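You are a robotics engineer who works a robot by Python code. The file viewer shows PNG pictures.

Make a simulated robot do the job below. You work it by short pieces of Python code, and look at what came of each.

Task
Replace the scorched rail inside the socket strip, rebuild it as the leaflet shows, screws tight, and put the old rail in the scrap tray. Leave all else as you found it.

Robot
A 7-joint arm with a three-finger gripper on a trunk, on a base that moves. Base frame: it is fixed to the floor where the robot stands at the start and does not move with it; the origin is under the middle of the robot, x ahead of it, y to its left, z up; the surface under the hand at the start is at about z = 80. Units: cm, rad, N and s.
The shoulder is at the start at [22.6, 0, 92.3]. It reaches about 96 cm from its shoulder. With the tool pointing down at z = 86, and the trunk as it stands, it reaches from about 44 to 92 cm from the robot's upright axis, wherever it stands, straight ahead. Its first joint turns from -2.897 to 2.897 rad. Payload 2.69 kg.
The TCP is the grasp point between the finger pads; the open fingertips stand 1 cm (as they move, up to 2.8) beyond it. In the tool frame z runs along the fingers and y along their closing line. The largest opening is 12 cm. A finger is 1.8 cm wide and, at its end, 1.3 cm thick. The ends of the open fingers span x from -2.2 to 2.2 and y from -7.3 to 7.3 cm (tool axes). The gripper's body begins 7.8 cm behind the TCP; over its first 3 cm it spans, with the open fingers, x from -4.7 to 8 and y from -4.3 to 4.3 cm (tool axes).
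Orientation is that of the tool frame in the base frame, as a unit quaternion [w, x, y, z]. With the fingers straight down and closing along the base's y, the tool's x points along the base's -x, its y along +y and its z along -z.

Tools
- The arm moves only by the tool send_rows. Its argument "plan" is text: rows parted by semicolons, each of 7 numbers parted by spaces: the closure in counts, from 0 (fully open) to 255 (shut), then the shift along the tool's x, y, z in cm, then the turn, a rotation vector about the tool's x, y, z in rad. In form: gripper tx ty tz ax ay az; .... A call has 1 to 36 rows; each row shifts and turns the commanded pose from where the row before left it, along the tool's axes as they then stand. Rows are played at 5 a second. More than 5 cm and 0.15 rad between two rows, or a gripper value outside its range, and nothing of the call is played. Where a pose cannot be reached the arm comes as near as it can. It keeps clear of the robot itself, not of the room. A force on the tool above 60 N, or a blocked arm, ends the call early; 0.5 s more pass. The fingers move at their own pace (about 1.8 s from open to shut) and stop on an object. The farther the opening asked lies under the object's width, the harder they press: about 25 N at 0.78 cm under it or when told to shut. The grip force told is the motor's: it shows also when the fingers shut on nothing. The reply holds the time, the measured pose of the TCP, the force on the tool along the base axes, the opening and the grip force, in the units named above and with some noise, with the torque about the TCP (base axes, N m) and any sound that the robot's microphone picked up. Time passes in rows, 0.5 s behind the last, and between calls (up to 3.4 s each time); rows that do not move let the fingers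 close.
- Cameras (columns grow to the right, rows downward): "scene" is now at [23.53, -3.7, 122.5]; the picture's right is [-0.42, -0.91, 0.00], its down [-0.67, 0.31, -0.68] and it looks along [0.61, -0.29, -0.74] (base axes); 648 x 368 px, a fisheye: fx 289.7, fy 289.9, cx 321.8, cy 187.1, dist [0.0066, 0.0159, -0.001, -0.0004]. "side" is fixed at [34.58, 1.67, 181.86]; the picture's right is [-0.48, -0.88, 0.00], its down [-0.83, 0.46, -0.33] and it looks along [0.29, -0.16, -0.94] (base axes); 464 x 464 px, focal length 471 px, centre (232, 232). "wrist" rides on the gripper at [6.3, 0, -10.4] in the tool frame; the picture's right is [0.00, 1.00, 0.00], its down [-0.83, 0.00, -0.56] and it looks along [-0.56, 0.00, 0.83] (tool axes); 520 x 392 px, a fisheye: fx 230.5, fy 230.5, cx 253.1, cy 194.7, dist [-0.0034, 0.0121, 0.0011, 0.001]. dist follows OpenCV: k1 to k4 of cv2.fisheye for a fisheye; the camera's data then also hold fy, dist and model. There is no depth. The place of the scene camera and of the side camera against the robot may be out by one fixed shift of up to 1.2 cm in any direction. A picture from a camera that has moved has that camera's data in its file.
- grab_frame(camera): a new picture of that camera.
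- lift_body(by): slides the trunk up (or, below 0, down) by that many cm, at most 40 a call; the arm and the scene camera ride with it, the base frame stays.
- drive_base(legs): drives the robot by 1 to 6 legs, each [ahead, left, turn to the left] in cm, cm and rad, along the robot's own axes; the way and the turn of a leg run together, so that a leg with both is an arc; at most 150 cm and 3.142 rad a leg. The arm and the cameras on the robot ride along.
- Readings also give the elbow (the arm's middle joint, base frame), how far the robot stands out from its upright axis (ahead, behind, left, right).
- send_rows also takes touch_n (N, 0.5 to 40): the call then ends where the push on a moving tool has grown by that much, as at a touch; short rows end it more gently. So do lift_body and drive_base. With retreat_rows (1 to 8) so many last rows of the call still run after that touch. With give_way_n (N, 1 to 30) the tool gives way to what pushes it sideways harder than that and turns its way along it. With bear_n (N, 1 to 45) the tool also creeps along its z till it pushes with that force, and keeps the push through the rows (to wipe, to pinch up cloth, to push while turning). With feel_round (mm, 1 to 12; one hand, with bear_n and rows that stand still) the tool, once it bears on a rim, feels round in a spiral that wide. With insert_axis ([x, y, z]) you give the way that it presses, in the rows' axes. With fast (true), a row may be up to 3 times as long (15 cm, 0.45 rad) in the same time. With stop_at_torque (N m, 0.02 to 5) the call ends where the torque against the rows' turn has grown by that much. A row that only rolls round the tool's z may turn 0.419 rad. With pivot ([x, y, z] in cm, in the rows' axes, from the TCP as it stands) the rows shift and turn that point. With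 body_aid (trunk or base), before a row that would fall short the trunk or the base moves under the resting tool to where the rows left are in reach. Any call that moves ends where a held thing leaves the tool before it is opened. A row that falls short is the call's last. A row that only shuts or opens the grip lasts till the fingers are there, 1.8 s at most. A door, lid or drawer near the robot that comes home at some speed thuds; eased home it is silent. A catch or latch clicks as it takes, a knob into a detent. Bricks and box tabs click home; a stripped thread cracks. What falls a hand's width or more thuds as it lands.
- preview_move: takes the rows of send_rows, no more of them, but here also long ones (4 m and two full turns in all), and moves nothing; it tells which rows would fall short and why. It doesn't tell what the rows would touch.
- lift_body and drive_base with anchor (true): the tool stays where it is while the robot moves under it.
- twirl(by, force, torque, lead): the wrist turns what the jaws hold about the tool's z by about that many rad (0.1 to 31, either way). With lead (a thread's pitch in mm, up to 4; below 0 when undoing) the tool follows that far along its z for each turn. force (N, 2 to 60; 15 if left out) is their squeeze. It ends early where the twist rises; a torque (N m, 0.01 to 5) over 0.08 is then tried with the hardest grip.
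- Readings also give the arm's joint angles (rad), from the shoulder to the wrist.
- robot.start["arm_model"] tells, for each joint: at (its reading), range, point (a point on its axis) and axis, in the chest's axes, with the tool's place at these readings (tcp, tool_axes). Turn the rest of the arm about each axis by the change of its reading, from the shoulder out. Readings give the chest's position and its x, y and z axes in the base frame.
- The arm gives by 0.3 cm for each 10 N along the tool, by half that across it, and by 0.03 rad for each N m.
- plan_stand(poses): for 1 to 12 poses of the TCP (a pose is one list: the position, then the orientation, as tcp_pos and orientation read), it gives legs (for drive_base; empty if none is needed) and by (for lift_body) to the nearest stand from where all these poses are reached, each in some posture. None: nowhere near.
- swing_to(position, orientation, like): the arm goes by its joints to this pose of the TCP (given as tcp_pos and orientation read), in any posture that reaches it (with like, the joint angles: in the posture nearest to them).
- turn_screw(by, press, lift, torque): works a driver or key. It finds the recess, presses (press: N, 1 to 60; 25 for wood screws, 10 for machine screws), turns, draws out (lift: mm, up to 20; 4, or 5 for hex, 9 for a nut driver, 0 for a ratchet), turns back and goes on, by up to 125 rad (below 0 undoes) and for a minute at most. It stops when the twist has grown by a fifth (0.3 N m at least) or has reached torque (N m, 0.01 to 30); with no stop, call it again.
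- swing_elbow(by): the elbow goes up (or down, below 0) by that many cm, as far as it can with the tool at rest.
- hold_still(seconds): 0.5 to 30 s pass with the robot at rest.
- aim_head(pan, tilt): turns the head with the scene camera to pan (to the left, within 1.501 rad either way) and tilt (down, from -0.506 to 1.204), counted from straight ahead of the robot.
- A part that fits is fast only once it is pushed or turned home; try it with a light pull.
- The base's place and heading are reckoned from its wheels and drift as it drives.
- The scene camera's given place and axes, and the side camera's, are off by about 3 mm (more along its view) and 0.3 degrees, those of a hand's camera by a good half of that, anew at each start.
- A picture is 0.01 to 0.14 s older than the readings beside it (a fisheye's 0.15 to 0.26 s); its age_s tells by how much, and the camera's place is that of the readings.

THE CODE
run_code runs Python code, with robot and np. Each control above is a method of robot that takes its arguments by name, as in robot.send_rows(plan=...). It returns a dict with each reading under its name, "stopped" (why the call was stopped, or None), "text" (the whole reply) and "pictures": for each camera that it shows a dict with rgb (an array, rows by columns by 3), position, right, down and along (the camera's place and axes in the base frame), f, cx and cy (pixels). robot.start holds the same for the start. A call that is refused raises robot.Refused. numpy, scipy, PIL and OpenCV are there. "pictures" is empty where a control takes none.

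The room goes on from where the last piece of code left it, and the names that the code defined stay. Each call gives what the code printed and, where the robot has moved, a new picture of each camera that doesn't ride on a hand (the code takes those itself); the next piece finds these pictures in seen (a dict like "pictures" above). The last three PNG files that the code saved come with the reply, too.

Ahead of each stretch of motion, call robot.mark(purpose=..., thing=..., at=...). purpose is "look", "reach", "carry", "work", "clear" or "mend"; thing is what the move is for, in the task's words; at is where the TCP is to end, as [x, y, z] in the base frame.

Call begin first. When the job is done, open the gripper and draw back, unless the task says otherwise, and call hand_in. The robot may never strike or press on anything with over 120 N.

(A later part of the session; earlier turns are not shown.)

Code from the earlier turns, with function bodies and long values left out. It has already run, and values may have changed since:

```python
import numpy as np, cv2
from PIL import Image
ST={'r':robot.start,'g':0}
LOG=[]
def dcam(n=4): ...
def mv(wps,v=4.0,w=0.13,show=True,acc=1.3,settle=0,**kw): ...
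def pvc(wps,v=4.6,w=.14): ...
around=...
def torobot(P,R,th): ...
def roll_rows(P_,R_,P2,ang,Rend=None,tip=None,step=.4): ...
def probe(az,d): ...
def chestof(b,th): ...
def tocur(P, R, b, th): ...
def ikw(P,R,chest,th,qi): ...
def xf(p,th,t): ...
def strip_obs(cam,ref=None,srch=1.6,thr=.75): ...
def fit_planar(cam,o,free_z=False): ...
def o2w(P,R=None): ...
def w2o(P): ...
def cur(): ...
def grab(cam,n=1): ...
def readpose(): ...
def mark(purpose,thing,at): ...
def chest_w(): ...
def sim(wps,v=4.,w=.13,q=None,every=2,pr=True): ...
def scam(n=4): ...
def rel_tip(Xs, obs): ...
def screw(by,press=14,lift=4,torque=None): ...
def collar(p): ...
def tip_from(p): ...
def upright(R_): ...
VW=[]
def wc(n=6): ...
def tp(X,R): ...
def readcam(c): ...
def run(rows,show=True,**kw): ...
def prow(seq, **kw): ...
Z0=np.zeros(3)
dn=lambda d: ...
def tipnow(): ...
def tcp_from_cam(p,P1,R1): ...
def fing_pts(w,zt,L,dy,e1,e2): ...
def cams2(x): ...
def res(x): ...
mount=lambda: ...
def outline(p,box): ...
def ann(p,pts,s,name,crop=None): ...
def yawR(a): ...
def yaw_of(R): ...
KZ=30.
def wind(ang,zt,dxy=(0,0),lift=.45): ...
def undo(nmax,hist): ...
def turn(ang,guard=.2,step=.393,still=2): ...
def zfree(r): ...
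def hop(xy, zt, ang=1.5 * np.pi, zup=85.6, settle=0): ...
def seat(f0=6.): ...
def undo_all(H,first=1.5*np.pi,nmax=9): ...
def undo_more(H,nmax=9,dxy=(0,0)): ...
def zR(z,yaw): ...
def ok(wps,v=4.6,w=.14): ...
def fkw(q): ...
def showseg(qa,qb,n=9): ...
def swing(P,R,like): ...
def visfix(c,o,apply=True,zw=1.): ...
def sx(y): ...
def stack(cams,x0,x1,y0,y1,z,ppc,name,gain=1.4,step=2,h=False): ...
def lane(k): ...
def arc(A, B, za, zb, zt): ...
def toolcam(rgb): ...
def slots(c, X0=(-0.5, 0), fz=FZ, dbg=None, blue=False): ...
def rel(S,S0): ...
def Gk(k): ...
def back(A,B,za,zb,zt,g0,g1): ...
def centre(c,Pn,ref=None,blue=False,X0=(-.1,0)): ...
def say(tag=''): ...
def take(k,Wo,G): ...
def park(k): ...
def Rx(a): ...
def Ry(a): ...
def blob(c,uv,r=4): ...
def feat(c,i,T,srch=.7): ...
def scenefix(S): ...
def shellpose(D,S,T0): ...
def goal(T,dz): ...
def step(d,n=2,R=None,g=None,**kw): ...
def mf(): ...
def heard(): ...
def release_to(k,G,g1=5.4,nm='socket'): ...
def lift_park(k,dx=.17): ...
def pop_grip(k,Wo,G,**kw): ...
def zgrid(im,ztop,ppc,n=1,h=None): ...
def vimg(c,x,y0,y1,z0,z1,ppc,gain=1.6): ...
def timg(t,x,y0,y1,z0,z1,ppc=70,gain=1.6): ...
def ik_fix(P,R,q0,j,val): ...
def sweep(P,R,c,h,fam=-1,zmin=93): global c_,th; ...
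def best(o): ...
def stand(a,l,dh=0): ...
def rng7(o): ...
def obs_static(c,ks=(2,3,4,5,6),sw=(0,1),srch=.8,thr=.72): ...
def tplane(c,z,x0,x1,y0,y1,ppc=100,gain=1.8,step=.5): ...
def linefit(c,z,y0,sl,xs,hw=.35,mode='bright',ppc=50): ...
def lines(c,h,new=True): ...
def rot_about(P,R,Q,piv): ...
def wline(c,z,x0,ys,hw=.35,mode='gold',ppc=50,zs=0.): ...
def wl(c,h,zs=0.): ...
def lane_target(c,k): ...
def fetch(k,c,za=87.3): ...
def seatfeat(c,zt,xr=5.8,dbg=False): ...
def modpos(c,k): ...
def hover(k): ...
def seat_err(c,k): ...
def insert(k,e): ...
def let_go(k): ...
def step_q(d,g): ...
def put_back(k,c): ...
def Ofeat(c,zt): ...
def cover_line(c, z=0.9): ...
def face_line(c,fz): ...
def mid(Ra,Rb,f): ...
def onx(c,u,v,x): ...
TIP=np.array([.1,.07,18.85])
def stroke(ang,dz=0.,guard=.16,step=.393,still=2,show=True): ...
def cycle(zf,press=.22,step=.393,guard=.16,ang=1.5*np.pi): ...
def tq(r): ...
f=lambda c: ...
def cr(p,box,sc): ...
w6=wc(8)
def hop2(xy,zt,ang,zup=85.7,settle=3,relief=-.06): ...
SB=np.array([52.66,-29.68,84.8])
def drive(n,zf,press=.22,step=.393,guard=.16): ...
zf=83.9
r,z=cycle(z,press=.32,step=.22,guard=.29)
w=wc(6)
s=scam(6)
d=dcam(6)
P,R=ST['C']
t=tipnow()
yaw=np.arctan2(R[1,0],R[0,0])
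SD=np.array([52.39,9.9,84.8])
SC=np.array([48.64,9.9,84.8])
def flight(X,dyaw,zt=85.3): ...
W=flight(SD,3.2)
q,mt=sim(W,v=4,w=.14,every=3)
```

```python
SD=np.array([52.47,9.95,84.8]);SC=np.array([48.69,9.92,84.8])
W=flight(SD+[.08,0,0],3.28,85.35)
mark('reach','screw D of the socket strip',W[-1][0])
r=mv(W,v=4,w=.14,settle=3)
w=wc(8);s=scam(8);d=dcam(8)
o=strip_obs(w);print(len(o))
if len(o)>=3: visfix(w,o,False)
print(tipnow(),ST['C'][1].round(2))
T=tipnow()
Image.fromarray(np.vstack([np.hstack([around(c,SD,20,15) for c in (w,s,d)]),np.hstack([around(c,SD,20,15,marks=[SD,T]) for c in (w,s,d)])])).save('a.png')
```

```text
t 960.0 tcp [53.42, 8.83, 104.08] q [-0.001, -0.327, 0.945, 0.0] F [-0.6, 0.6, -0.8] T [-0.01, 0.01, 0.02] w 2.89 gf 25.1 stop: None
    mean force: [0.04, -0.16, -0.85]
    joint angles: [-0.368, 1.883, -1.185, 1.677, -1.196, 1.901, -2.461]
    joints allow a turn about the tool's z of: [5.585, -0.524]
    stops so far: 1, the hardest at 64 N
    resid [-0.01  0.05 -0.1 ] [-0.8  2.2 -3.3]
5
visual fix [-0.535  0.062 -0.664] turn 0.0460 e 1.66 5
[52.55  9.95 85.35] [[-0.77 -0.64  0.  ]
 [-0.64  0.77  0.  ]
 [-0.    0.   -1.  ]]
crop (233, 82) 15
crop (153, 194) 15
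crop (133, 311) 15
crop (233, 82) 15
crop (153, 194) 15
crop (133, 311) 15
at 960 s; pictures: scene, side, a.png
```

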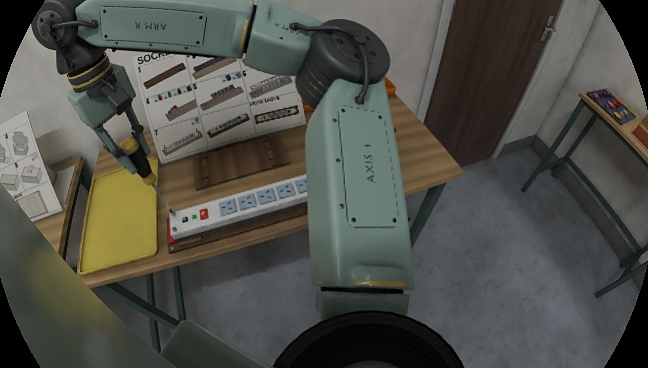

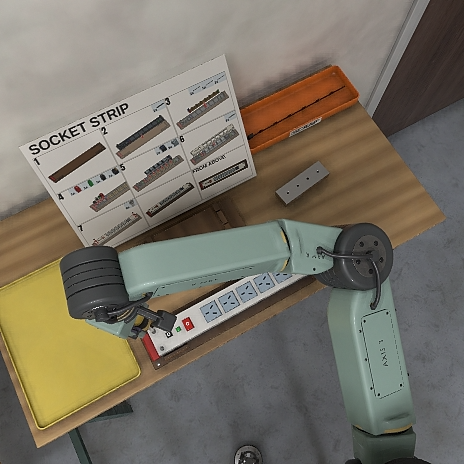

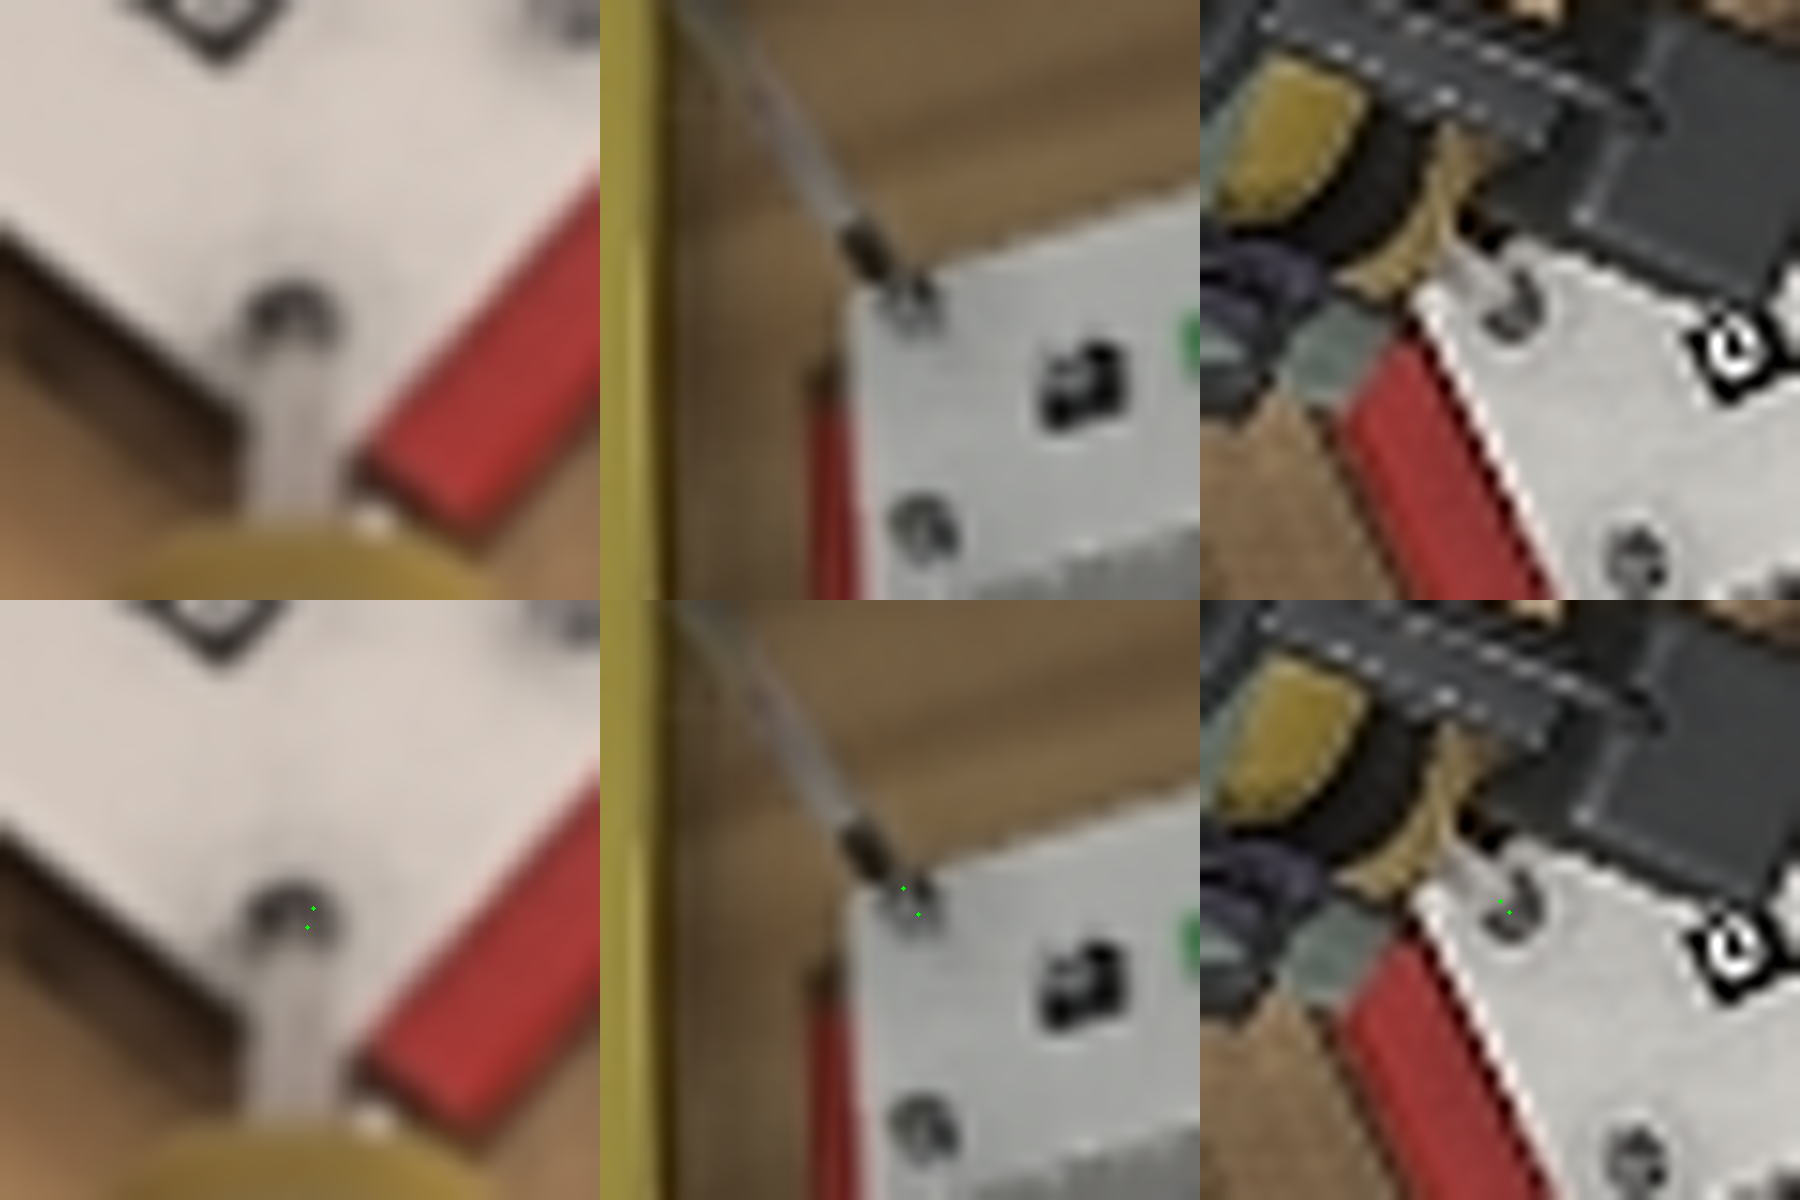

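```python
mark('work','screw D of the socket strip',ST['C'][0]-[0,0,.85])
r=prow([(np.array([.04,-.01,-.2]),0),(dn(.2),0)]+[(dn(.15),0)]*3+[(Z0,0)]*2)
print('tracked',tipnow(),'read',readpose()[0]+readpose()[1]@TIP,'free',zfree(r))
w=wc(8);s=scam(8);d=dcam(8)
Image.fromarray(np.hstack([around(c,SD,20,15) for c in (w,s,d)])).save('a.png')
```

```text
t 961.5 F [0.7, -0.28, 6.81] T [-0.04, -0.12, 0.01] w 2.89 q [-0.363, 1.876, -1.19, 1.695, -1.204, 1.89, -2.456] z 103.54 stop: None []
tracked [52.59  9.94 84.5 ] read [52.47   9.965 84.679] free 84.74699999999997
crop (233, 83) 15
crop (153, 194) 15
crop (133, 311) 15
at 962 s; pictures: scene, side, a.png
```

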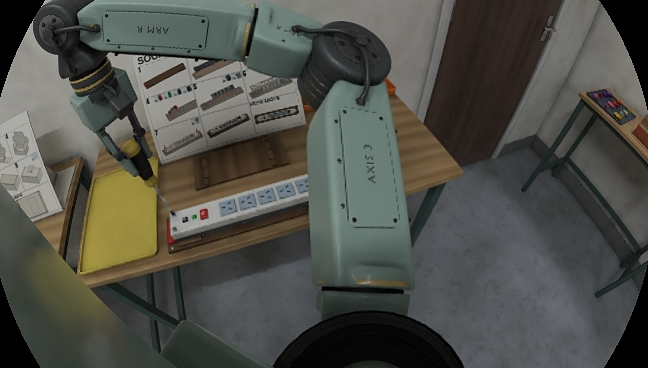

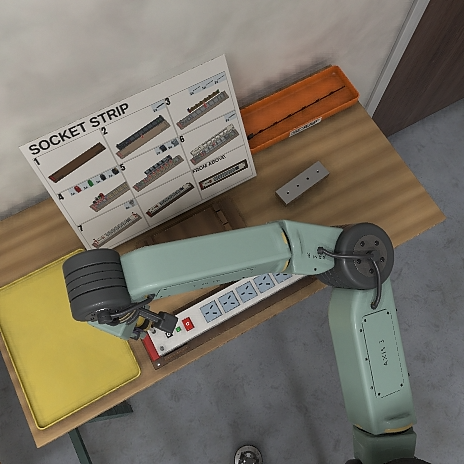

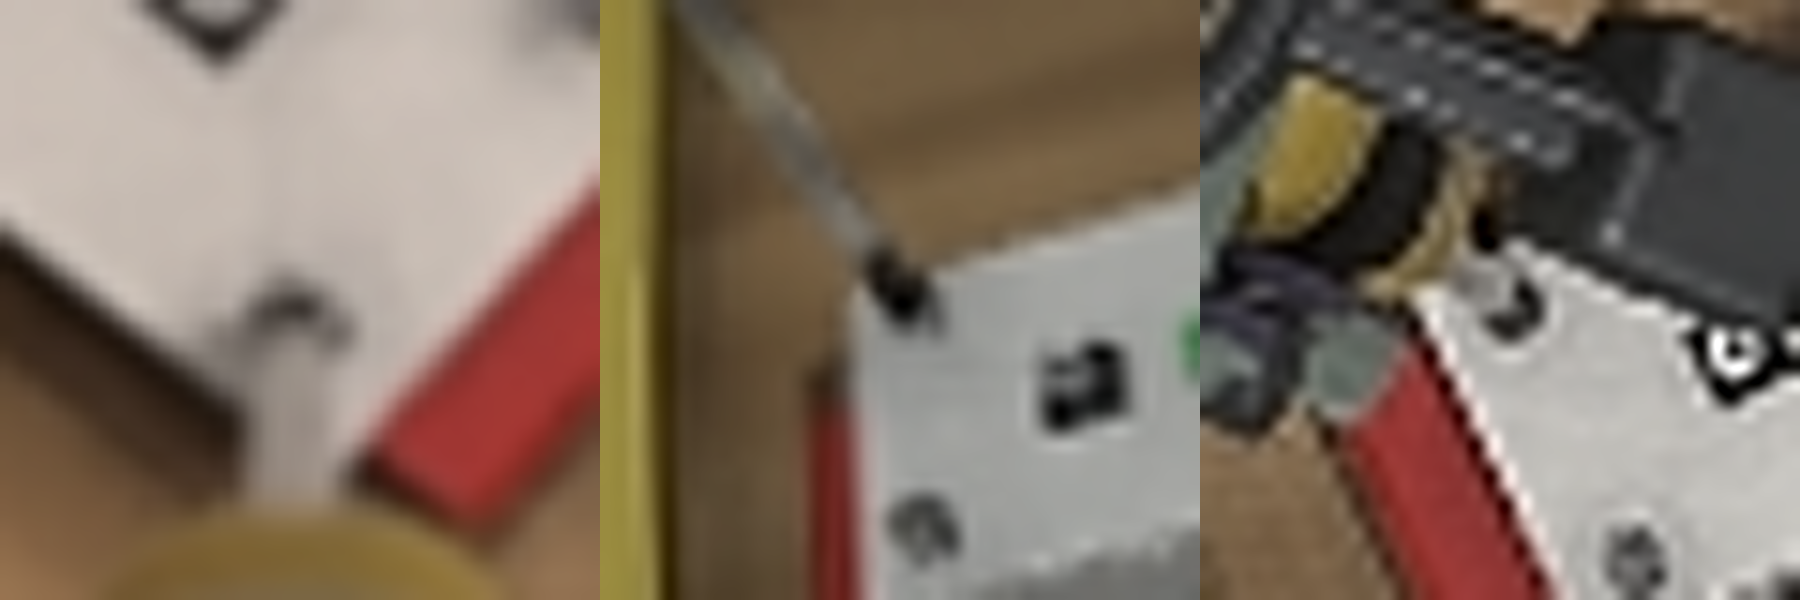

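```python
r=stroke(.5*np.pi,.1,guard=.16,step=.32,still=2);z=zfree(r);print(heard())
if z<84.66 and not r['stopped']:
    r=stroke(np.pi,.04+max(0,.22-(z-tipnow()[2])),guard=.16);zf=zfree(r)
w=wc(6);s=scam(6);d=dcam(6)
Image.fromarray(np.hstack([around(c,SD,20,15) for c in (w,s,d)])).save('a.png')
```

```text
t 963.0 F [0.58, 1.29, 6.78] T [0.23, -0.08, 0.01] w 2.89 q [-0.293, 2.033, -1.309, 1.71, -1.075, 1.726, -0.955] z 103.36 stop: None []
   free height 84.646 read tip [52.47 10.17 84.52]
None
t 965.1 F [-0.04, 0.11, 7.25] T [0.04, -0.09, -0.04] w 2.89 q [-0.314, 2.019, -1.306, 1.702, -1.089, 1.747, 2.196] z 103.41 stop: None []
   free height 84.622 read tip [52.45 10.08 84.5 ]
crop (233, 84) 15
crop (153, 194) 15
crop (133, 311) 15
at 965 s; pictures: scene, side, a.png
```

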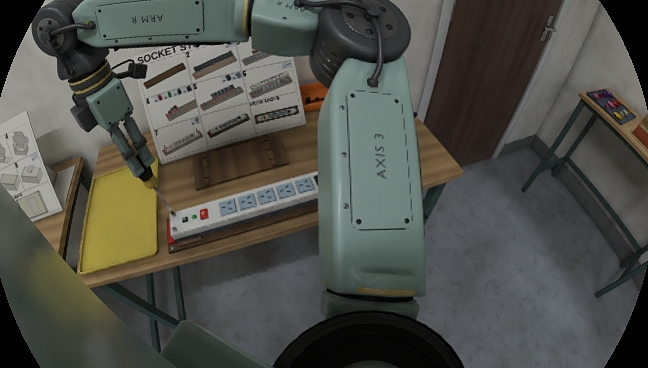

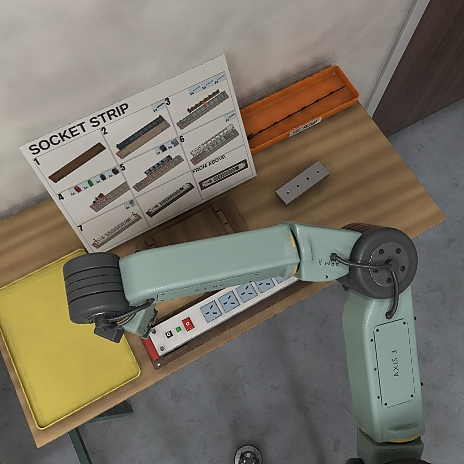

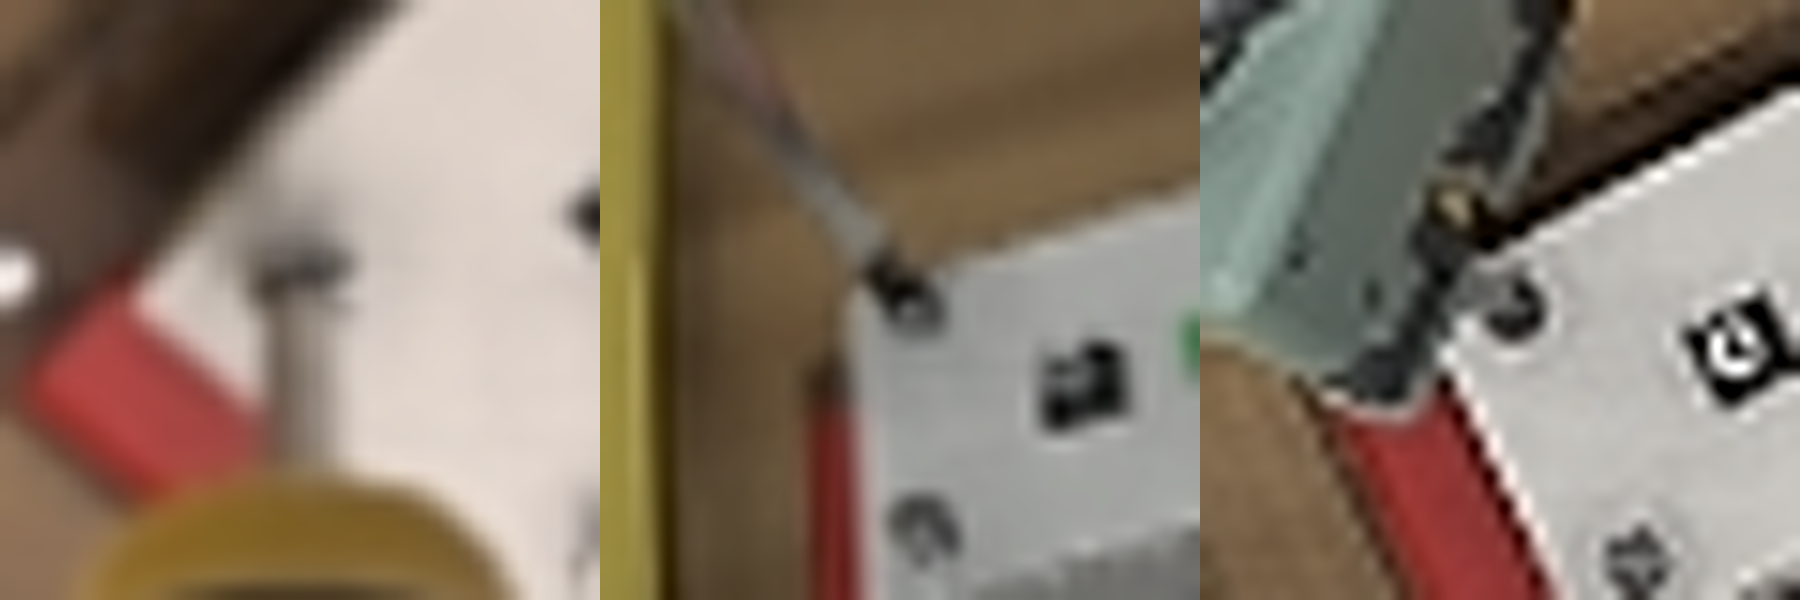

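```python
def edges(c):
    g=c['rgb'].astype(float)[:,249:258].mean(1);y=(g[:,0]+g[:,1])/2-g[:,2]
    k=116+int(np.argmax(y[116:123]));lo=y[127:132].mean();h=(y[k]+lo)/2
    j=k
    while y[j+1]>h: j+=1
    a=j+(y[j]-h)/(y[j]-y[j+1])
    lo=y[144:149].mean();hi=y[157:160].mean();h=(lo+hi)/2;j=148
    while y[j+1]<h and j<160: j+=1
    b=j+(h-y[j])/(y[j+1]-y[j])
    hi=y[211:214].mean();lo=y[222:225].mean();h=(lo+hi)/2;j=212
    while y[j+1]>h and j<226: j+=1
    e=j+(y[j]-h)/(y[j]-y[j+1])
    return np.array([a,b,e])
for i,c in enumerate(VW[126:]): print(126+i,np.round(c['position'],1),edges(c).round(2))
```

```text
126 [ 52.  -24.7 115.5] [122.67 152.79 217.24]
127 [ 51.9 -24.8 113.9] [122.59 152.81 217.19]
128 [ 47.9 -35.4 113.5] [123.19 152.2  216.97]
129 [ 47.9 -35.3 113.1] [123.17 152.23 217.15]
130 [ 47.9 -35.3 113. ] [123.06 152.42 217.43]
131 [ 54. -27. 113.] [122.99 152.46 217.58]
132 [ 54.3 -27.8 112.9] [123.04 152.41 217.54]
133 [ 54.6 -30.4 112.9] [123.1  152.29 217.35]
134 [ 53.3 -33.2 112.9] [123.21 152.24 217.45]
135 [ 47.  -28.5 114.3] [123.07 152.29 216.29]
136 [ 51.5 -35.2 113.4] [123.05 152.55 217.66]
137 [ 51.6 -35.2 113. ] [123.06 152.49 217.73]
138 [ 57.5 -26.4 113.4] [123.35 152.11 217.36]
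139 [ 48.1   6.2 114.5] [122.96 152.26 207.42]
140 [ 48.2   6.2 113.6] [123.1  152.04 206.72]
141 [ 56.3   5.5 113.5] [122.69 153.22 218.24]
at 965 s; pictures: none, as the robot has not moved
```

```python
ims=[]
for i in (136,137,138,139,140,141):
    a=cv2.resize(VW[i]['rgb'][92:132,238:268],None,fx=10,fy=10,interpolation=cv2.INTER_CUBIC).copy()
    for row in (104,116,123): a[int((row-92+.5)*10),:]=(0,255,0)
    b=cv2.resize(VW[i]['rgb'][145:225,238:268],None,fx=10,fy=10,interpolation=cv2.INTER_CUBIC).copy()
    for row in (152,217): b[int((row-145+.5)*10),:]=(0,255,0)
    ims.append(np.vstack([a,b]))
Image.fromarray(np.hstack(ims)).save('a.png')
Image.fromarray(np.hstack([f(VW[140]),f(VW[141])])).save('b.png')
```

```text
at 965 s; pictures: a.png, b.png
```

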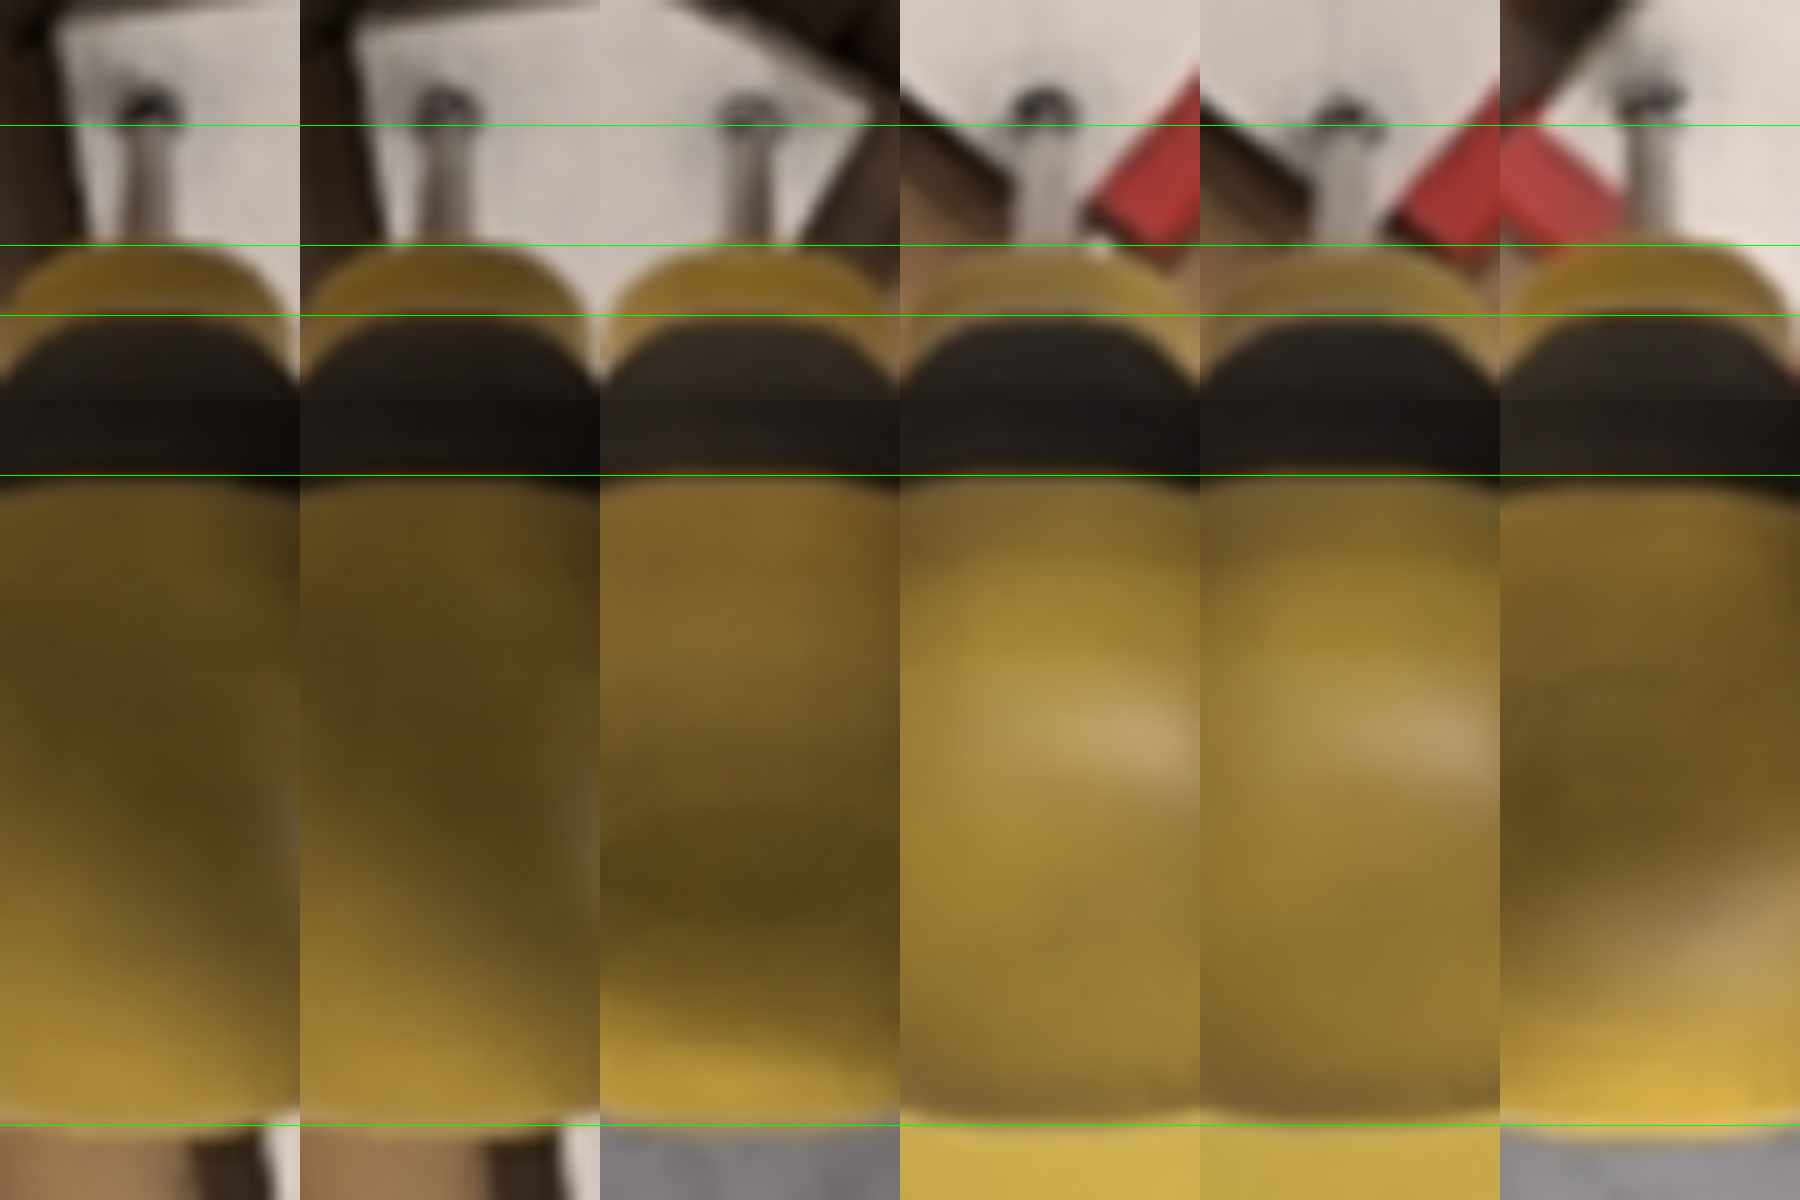

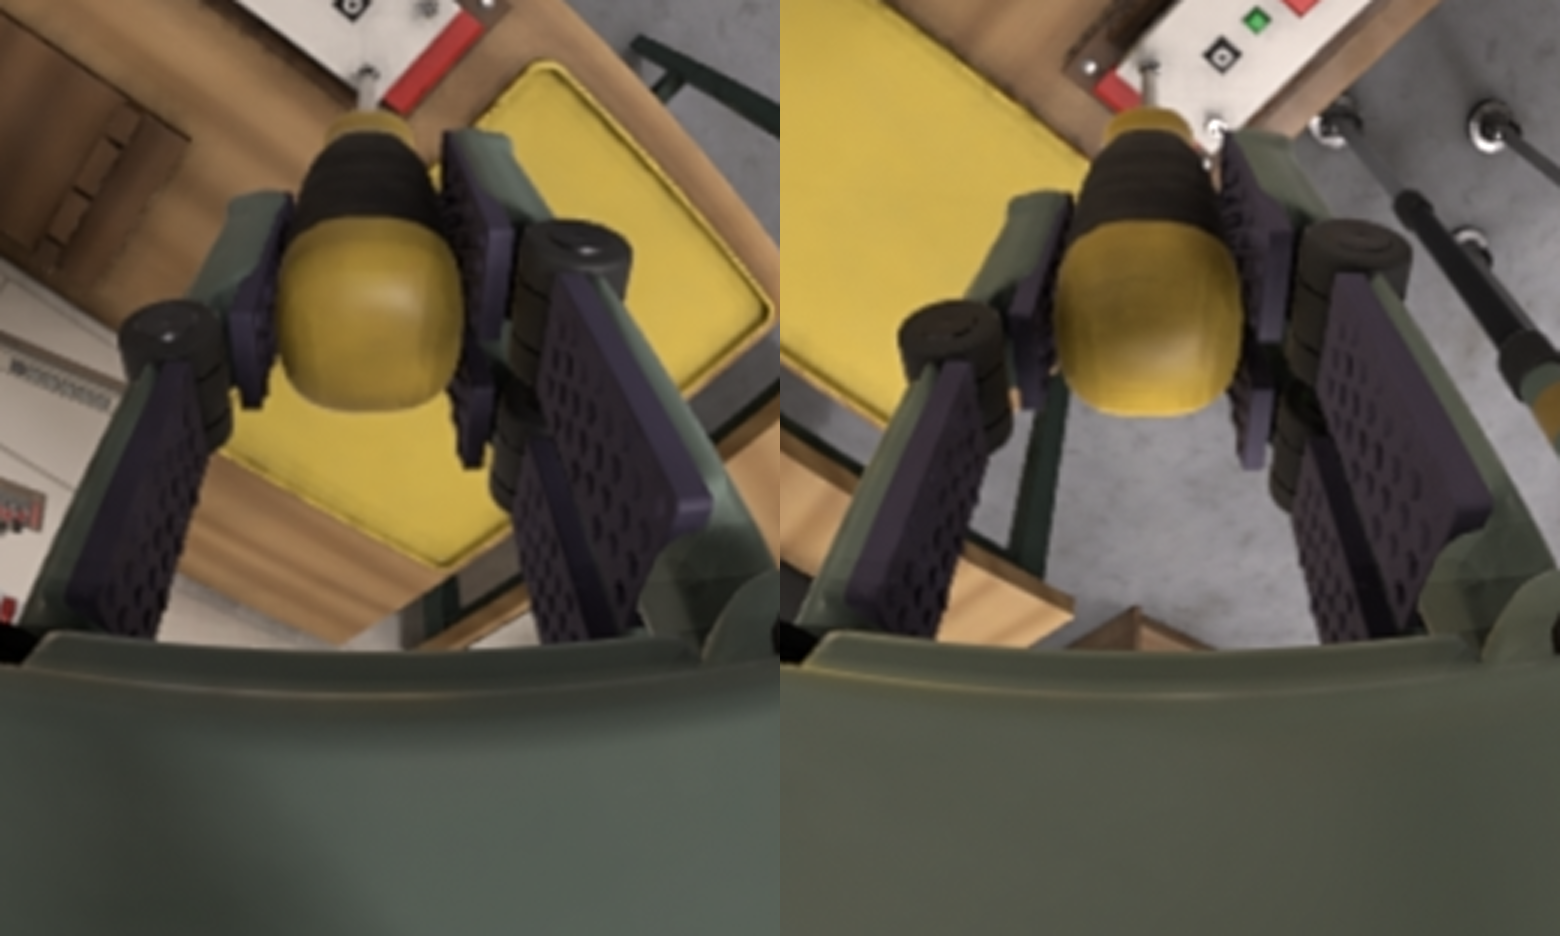

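```python
def cycle2(zf,press=.22,step=.393,guard=.16,ang=1.5*np.pi,dxy=None,fmax=4.5):
    F=mf();dxy=np.clip(.04*F[:2],-.06,.06) if dxy is None else np.array(dxy)
    n=int(np.ceil(ang/.41));z=tipnow()[2];top=zf+.42;zt=zf-press
    r=prow([(dn(-(top-z)*.6),0),(dn(-(top-z)*.4),0)]+[(Z0,-ang/n)]*n+[(np.r_[dxy,0]+dn((top-zt)*.55),0),(dn((top-zt)*.45),0)],show=False)
    Fs=np.array(r['wrist_force']);print('   seat F',Fs,'T',r['torque'],'z',r['tcp_pos'][2],r.get('heard'))
    if Fs[2]>press*KZ+fmax or np.abs(Fs[:2]).max()>2.5: return None,None
    r=stroke(ang,.052*ang/(1.5*np.pi),guard,step)
    return r,zfree(r)
def drive(n,zf,press=.22,step=.393,guard=.16,dxy=None):
    for i in range(n):
        r,z=cycle2(zf,press=press,step=step,guard=guard,dxy=dxy if i==0 else None)
        if r is None: print('SEAT?');return r,zf
        hs=[l.get('heard') for l in LOG[-2:] if l.get('heard')]
        if r['stopped'] or hs: print('STOP',r['stopped'],hs);return r,zf
        if abs(z-(zf-.052))>.2 or np.abs(mf()[:2]).max()>2.5 or r['gripper_width']>2.95: print('ODD',z,zf);return r,z
        zf=.5*(z+zf-.052)
    return r,zf
r,zf=drive(2,84.6,dxy=(.17,.02));print(zf)
w=wc(6);s=scam(6);d=dcam(6)
Image.fromarray(np.hstack([around(c,SD,20,15) for c in (w,s,d)])).save('a.png')
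```

```text
seat F [-0.4  0.   4.6] T [0.03, -0.12, 0.0] z 103.27 None
t 971.8 F [-0.84, -0.52, 3.09] T [0.0, 0.06, 0.01] w 2.89 q [-0.311, 2.021, -1.311, 1.698, -1.084, 1.745, 2.194] z 103.31 stop: None []
   free height 84.451 read tip [52.46  9.89 84.48]
   seat F [-0.6 -0.1  5.8] T [0.04, -0.01, -0.02] z 103.32 None
t 978.0 F [0.07, -0.31, 4.75] T [-0.01, -0.02, -0.01] w 2.89 q [-0.314, 2.035, -1.321, 1.696, -1.075, 1.738, 2.196] z 103.19 stop: None []
   free height 84.406 read tip [52.49  9.98 84.35]
84.42666666666666
crop (234, 85) 15
crop (153, 194) 15
crop (133, 311) 15
at 978 s; pictures: scene, side, a.png
```

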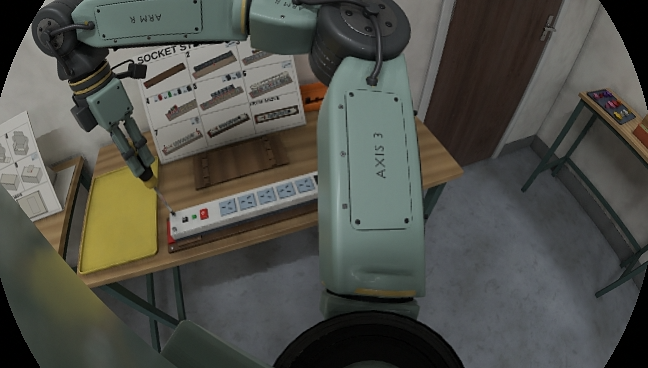

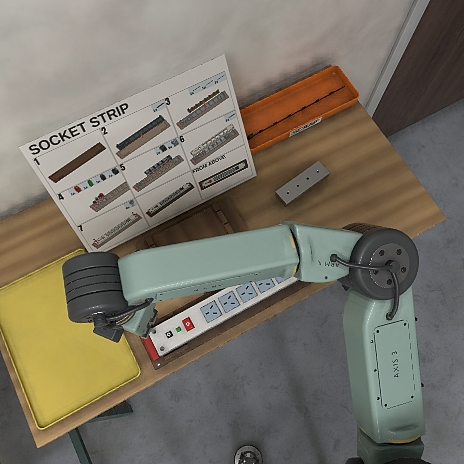

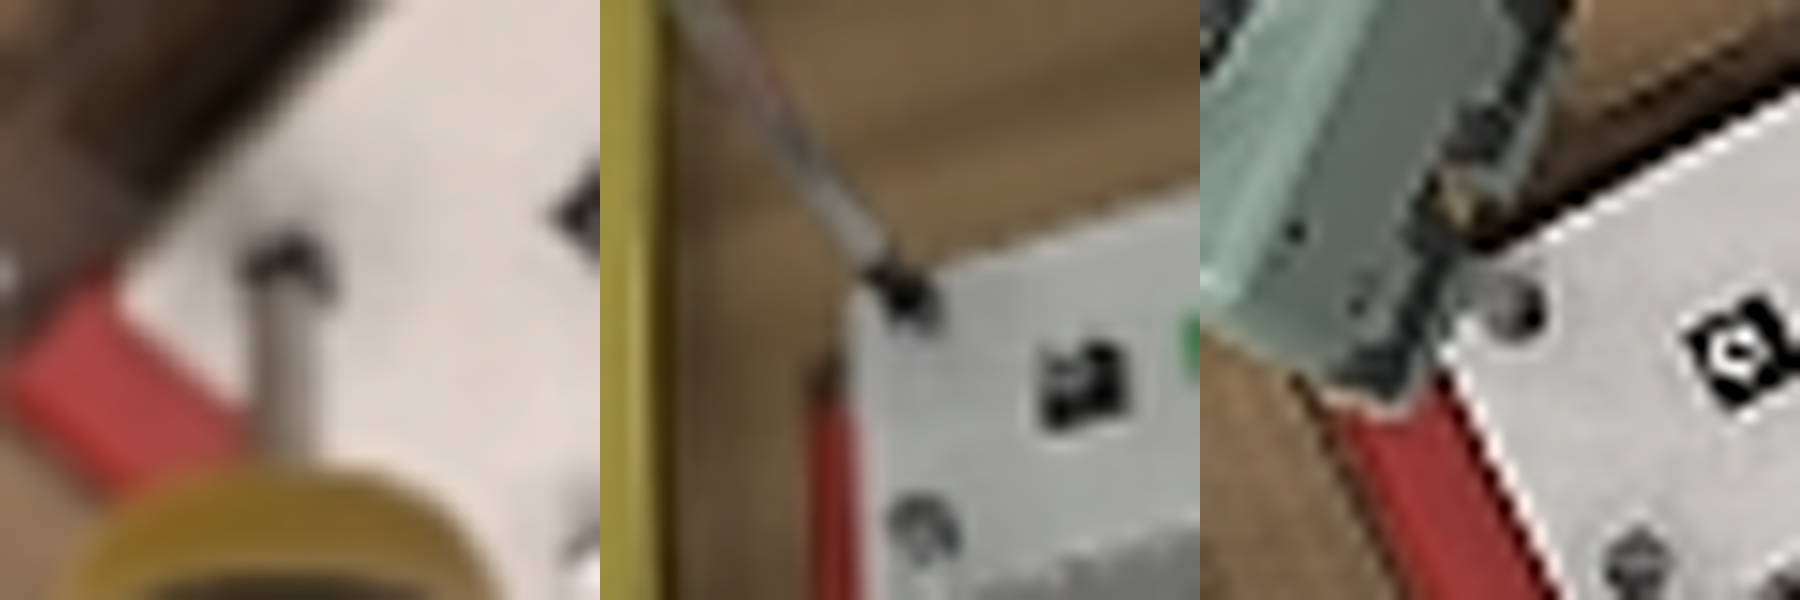

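```python
r,zf=drive(3,zf,press=.24);print(zf)
if r is not None and not r['stopped'] and not heard():
    r,z=cycle2(zf,press=.33,step=.35,guard=.27);print(z,[l.get('heard') for l in LOG[-2:]])
w=wc(6);s=scam(6);d=dcam(6)
Image.fromarray(np.hstack([around(c,SD,20,15) for c in (w,s,d)])).save('a.png')
```

```text
seat F [-0.4  1.6  4.2] T [0.11, -0.01, 0.02] z 103.27 None
t 984.5 F [0.46, -0.36, 4.77] T [-0.03, -0.01, 0.0] w 2.89 q [-0.311, 2.026, -1.319, 1.702, -1.082, 1.738, 2.19] z 103.33 stop: None []
   free height 84.314 read tip [52.5  10.   84.41]
   seat F [-0.3  0.   2.7] T [0.0, -0.06, 0.01] z 103.19 None
t 990.9 F [0.79, -0.05, 3.41] T [0.1, -0.03, -0.03] w 2.89 q [-0.309, 2.026, -1.318, 1.702, -1.08, 1.737, 2.19] z 103.11 stop: None []
   free height 84.186 read tip [52.62  9.9  84.24]
   seat F [-0.4  0.1  4.5] T [0.04, -0.03, 0.0] z 103.21 None
t 997.2 F [-0.09, 0.15, 3.14] T [-0.01, 0.02, 0.04] w 2.89 q [-0.311, 2.019, -1.314, 1.7, -1.086, 1.742, 2.194] z 103.05 stop: None []
   free height 84.072 read tip [52.49  9.82 84.21]
84.12933333333332
   seat F [0.9 0.7 7.6] T [0.03, 0.07, 0.02] z 103.14 None
t 1005.1 F [-0.16, -0.41, 4.43] T [0.01, 0.05, 0.18] w 2.89 q [-0.307, 2.032, -1.323, 1.7, -1.077, 1.733, 2.182] z 103.08 stop: None []
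   free height 83.915 read tip [52.62  9.8  84.22]
83.91500000000005 [None, None]
crop (234, 86) 15
crop (153, 194) 15
crop (133, 311) 15
at 1005 s; pictures: scene, side, a.png
```

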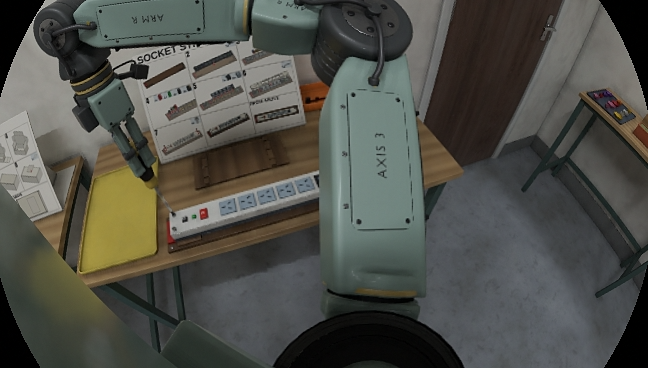

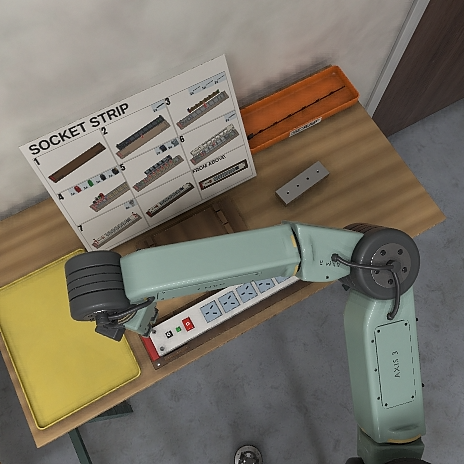

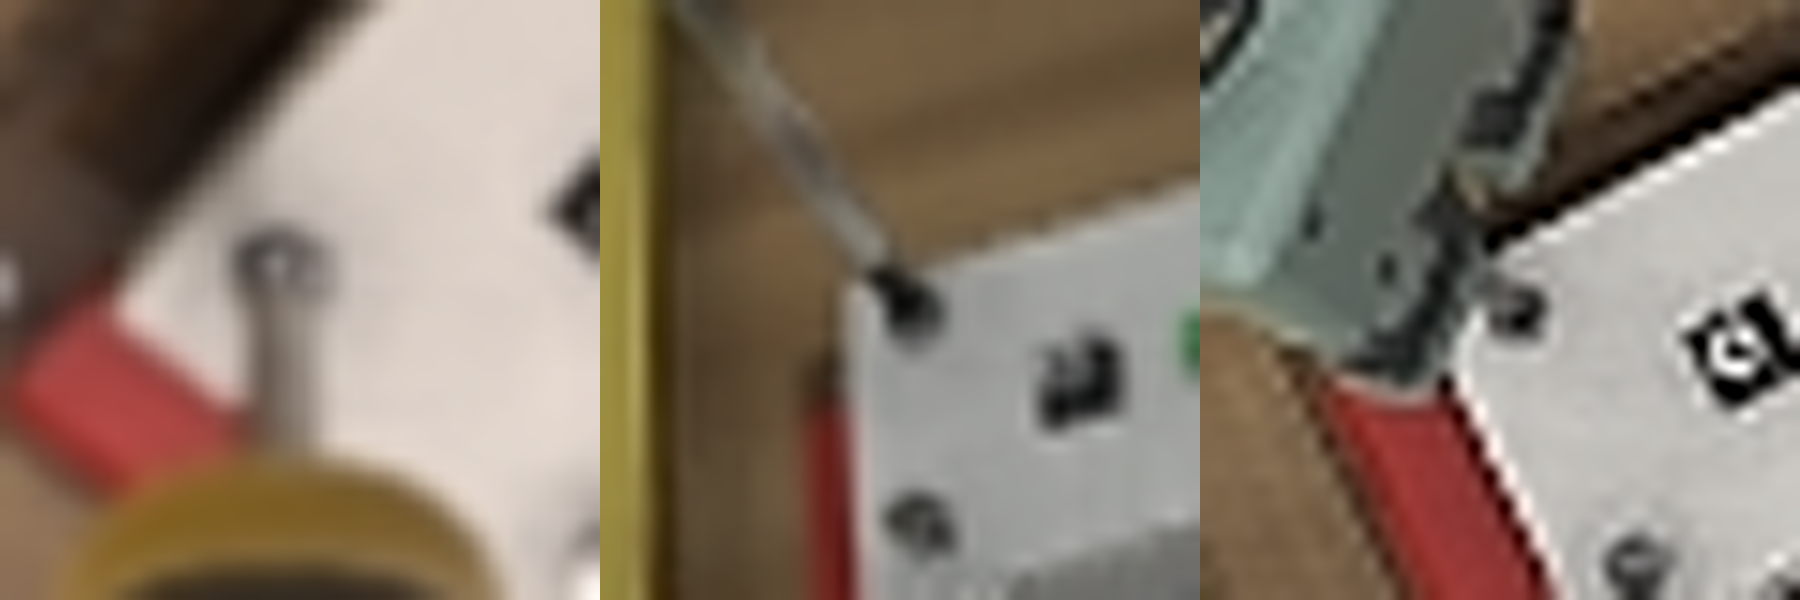

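```python
r,z=cycle2(83.95,press=.33,step=.2,guard=.29,ang=.5*np.pi);print(z,[l.get('heard') for l in LOG[-2:]]);print(ST['r']['text'])
w=wc(6);s=scam(6);d=dcam(6)
Image.fromarray(np.hstack([around(c,SD,20,15) for c in (w,s,d)])).save('a.png')
```

```text
seat F [0.5 0.1 8.9] T [-0.03, -0.09, 0.06] z 103.04 None
t 1010.0 F [-1.2, -0.2, 0.1] T [0.01, -0.05, -0.01] w 2.89 q [-0.307, 2.03, -1.316, 1.705, -1.08, 1.735, 1.744] z 103.07 stop: stopped in row 7: the torque grew by the amount asked; the commanded pose is now the measured one []
   free height 84.243 read tip [52.7   9.9  84.22]
84.24268986556613 [None, None]
time_s: 1010.0
tcp_pos: [53.31, 8.94, 103.07]
orientation: [0.0, 0.975, -0.224, 0.003]
wrist_force: [-1.2, -0.2, 0.1]
torque: [0.01, -0.05, -0.01]
gripper_width: 2.89
grip_force: 24.8
joint angles: [-0.307, 2.03, -1.316, 1.705, -1.08, 1.735, 1.744]
elbow: [40.29, -24.24, 119.05]
joints allow a turn about the tool's z of: [1.222, -4.712]
trunk travel left (down, up): [-60.0, 1.3]
robot x, y, heading: [-4.7, 4.85, -0.819]
stands out: [59.6, 30.6, 49.7, 30.6]
chest position: [4.14, -3.98, 102.17]
chest axes: [[0.6805, -0.7328, 0.0], [0.7328, 0.6805, 0.0001], [-0.0001, 0.0, 1.0]]
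head pan, tilt: [0.452, 0.901]
stops so far: 1, the hardest at 64 N
stopped in row 7: the torque grew by the amount asked; the commanded pose is now the measured one
crop (233, 86) 15
crop (153, 193) 15
crop (133, 311) 15
at 1010 s; pictures: scene, side, a.png
```

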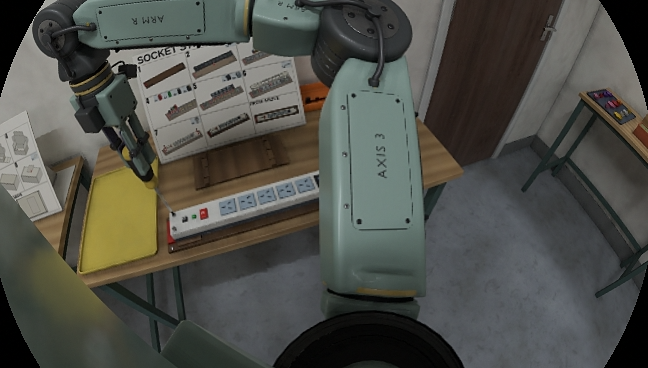

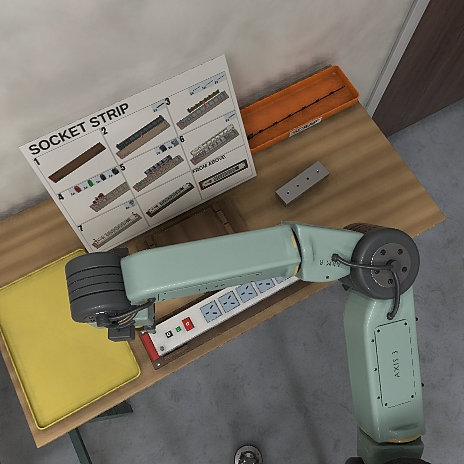

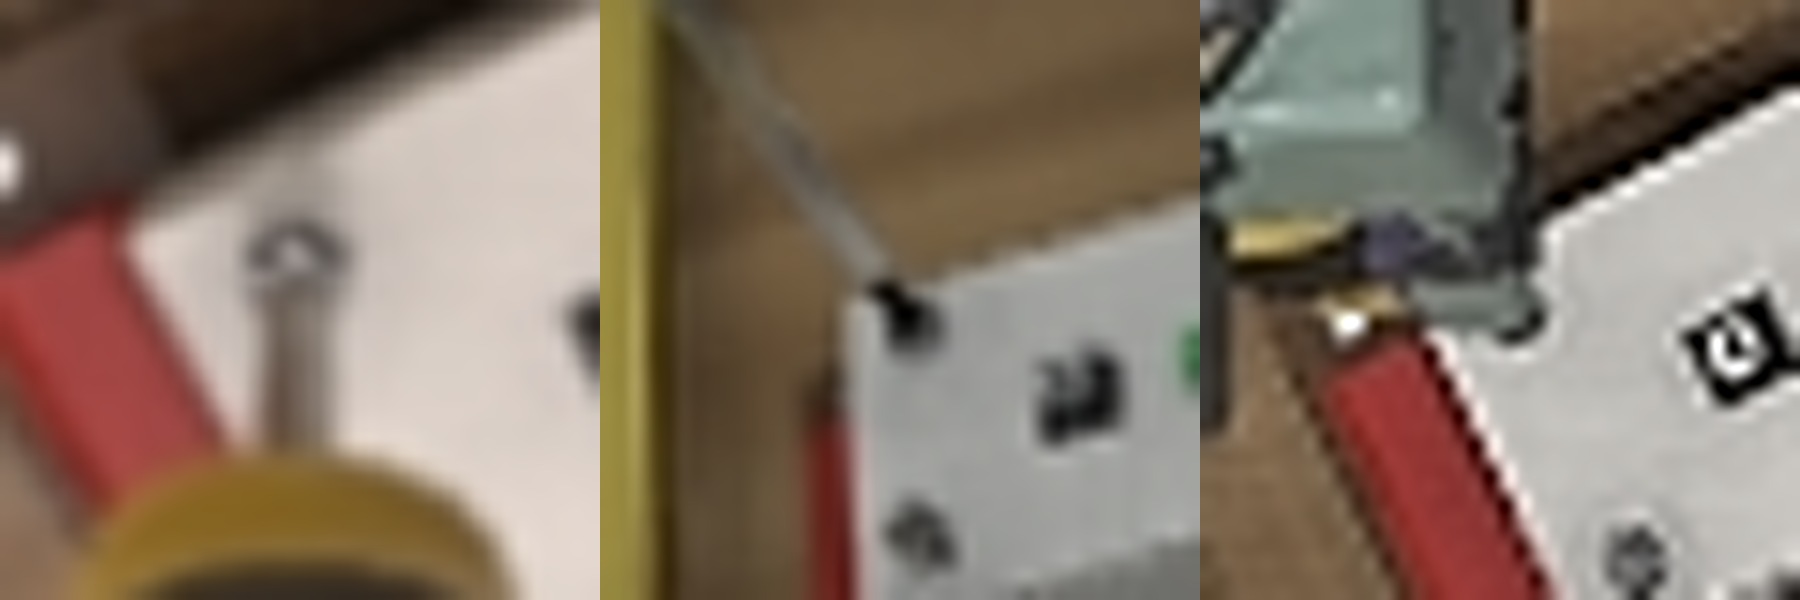

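```python
XC=np.array([48.8,9.88])
mark('reach','screw C of the socket strip',np.r_[XC,85.15+18.85])
r=hop2(XC,85.15,-2.55-ST['r']['joint angles'][6],relief=0)
print(heard(),tipnow(),readpose()[0]+readpose()[1]@TIP,ST['C'][1].round(2))
w=wc(8);s=scam(8);d=dcam(8);T=tipnow()
Image.fromarray(np.vstack([np.hstack([around(c,SC,20,15) for c in (w,s,d)]),np.hstack([around(c,SC,20,15,marks=[SC,T]) for c in (w,s,d)])])).save('a.png')
```

```text
t 1014.5 F [0.2, -0.44, -0.81] T [-0.03, -0.03, 0.04] w 2.89 q [-0.326, 1.904, -1.157, 1.805, -1.136, 1.868, -2.395] z 103.96 stop: None []
None [48.8   9.88 85.15] [48.679  9.858 85.043] [[-0.75 -0.66  0.01]
 [-0.66  0.75 -0.  ]
 [-0.   -0.   -1.  ]]
crop (233, 82) 15
crop (154, 208) 15
crop (141, 328) 15
crop (233, 82) 15
crop (154, 208) 15
crop (141, 328) 15
at 1015 s; pictures: scene, side, a.png
```

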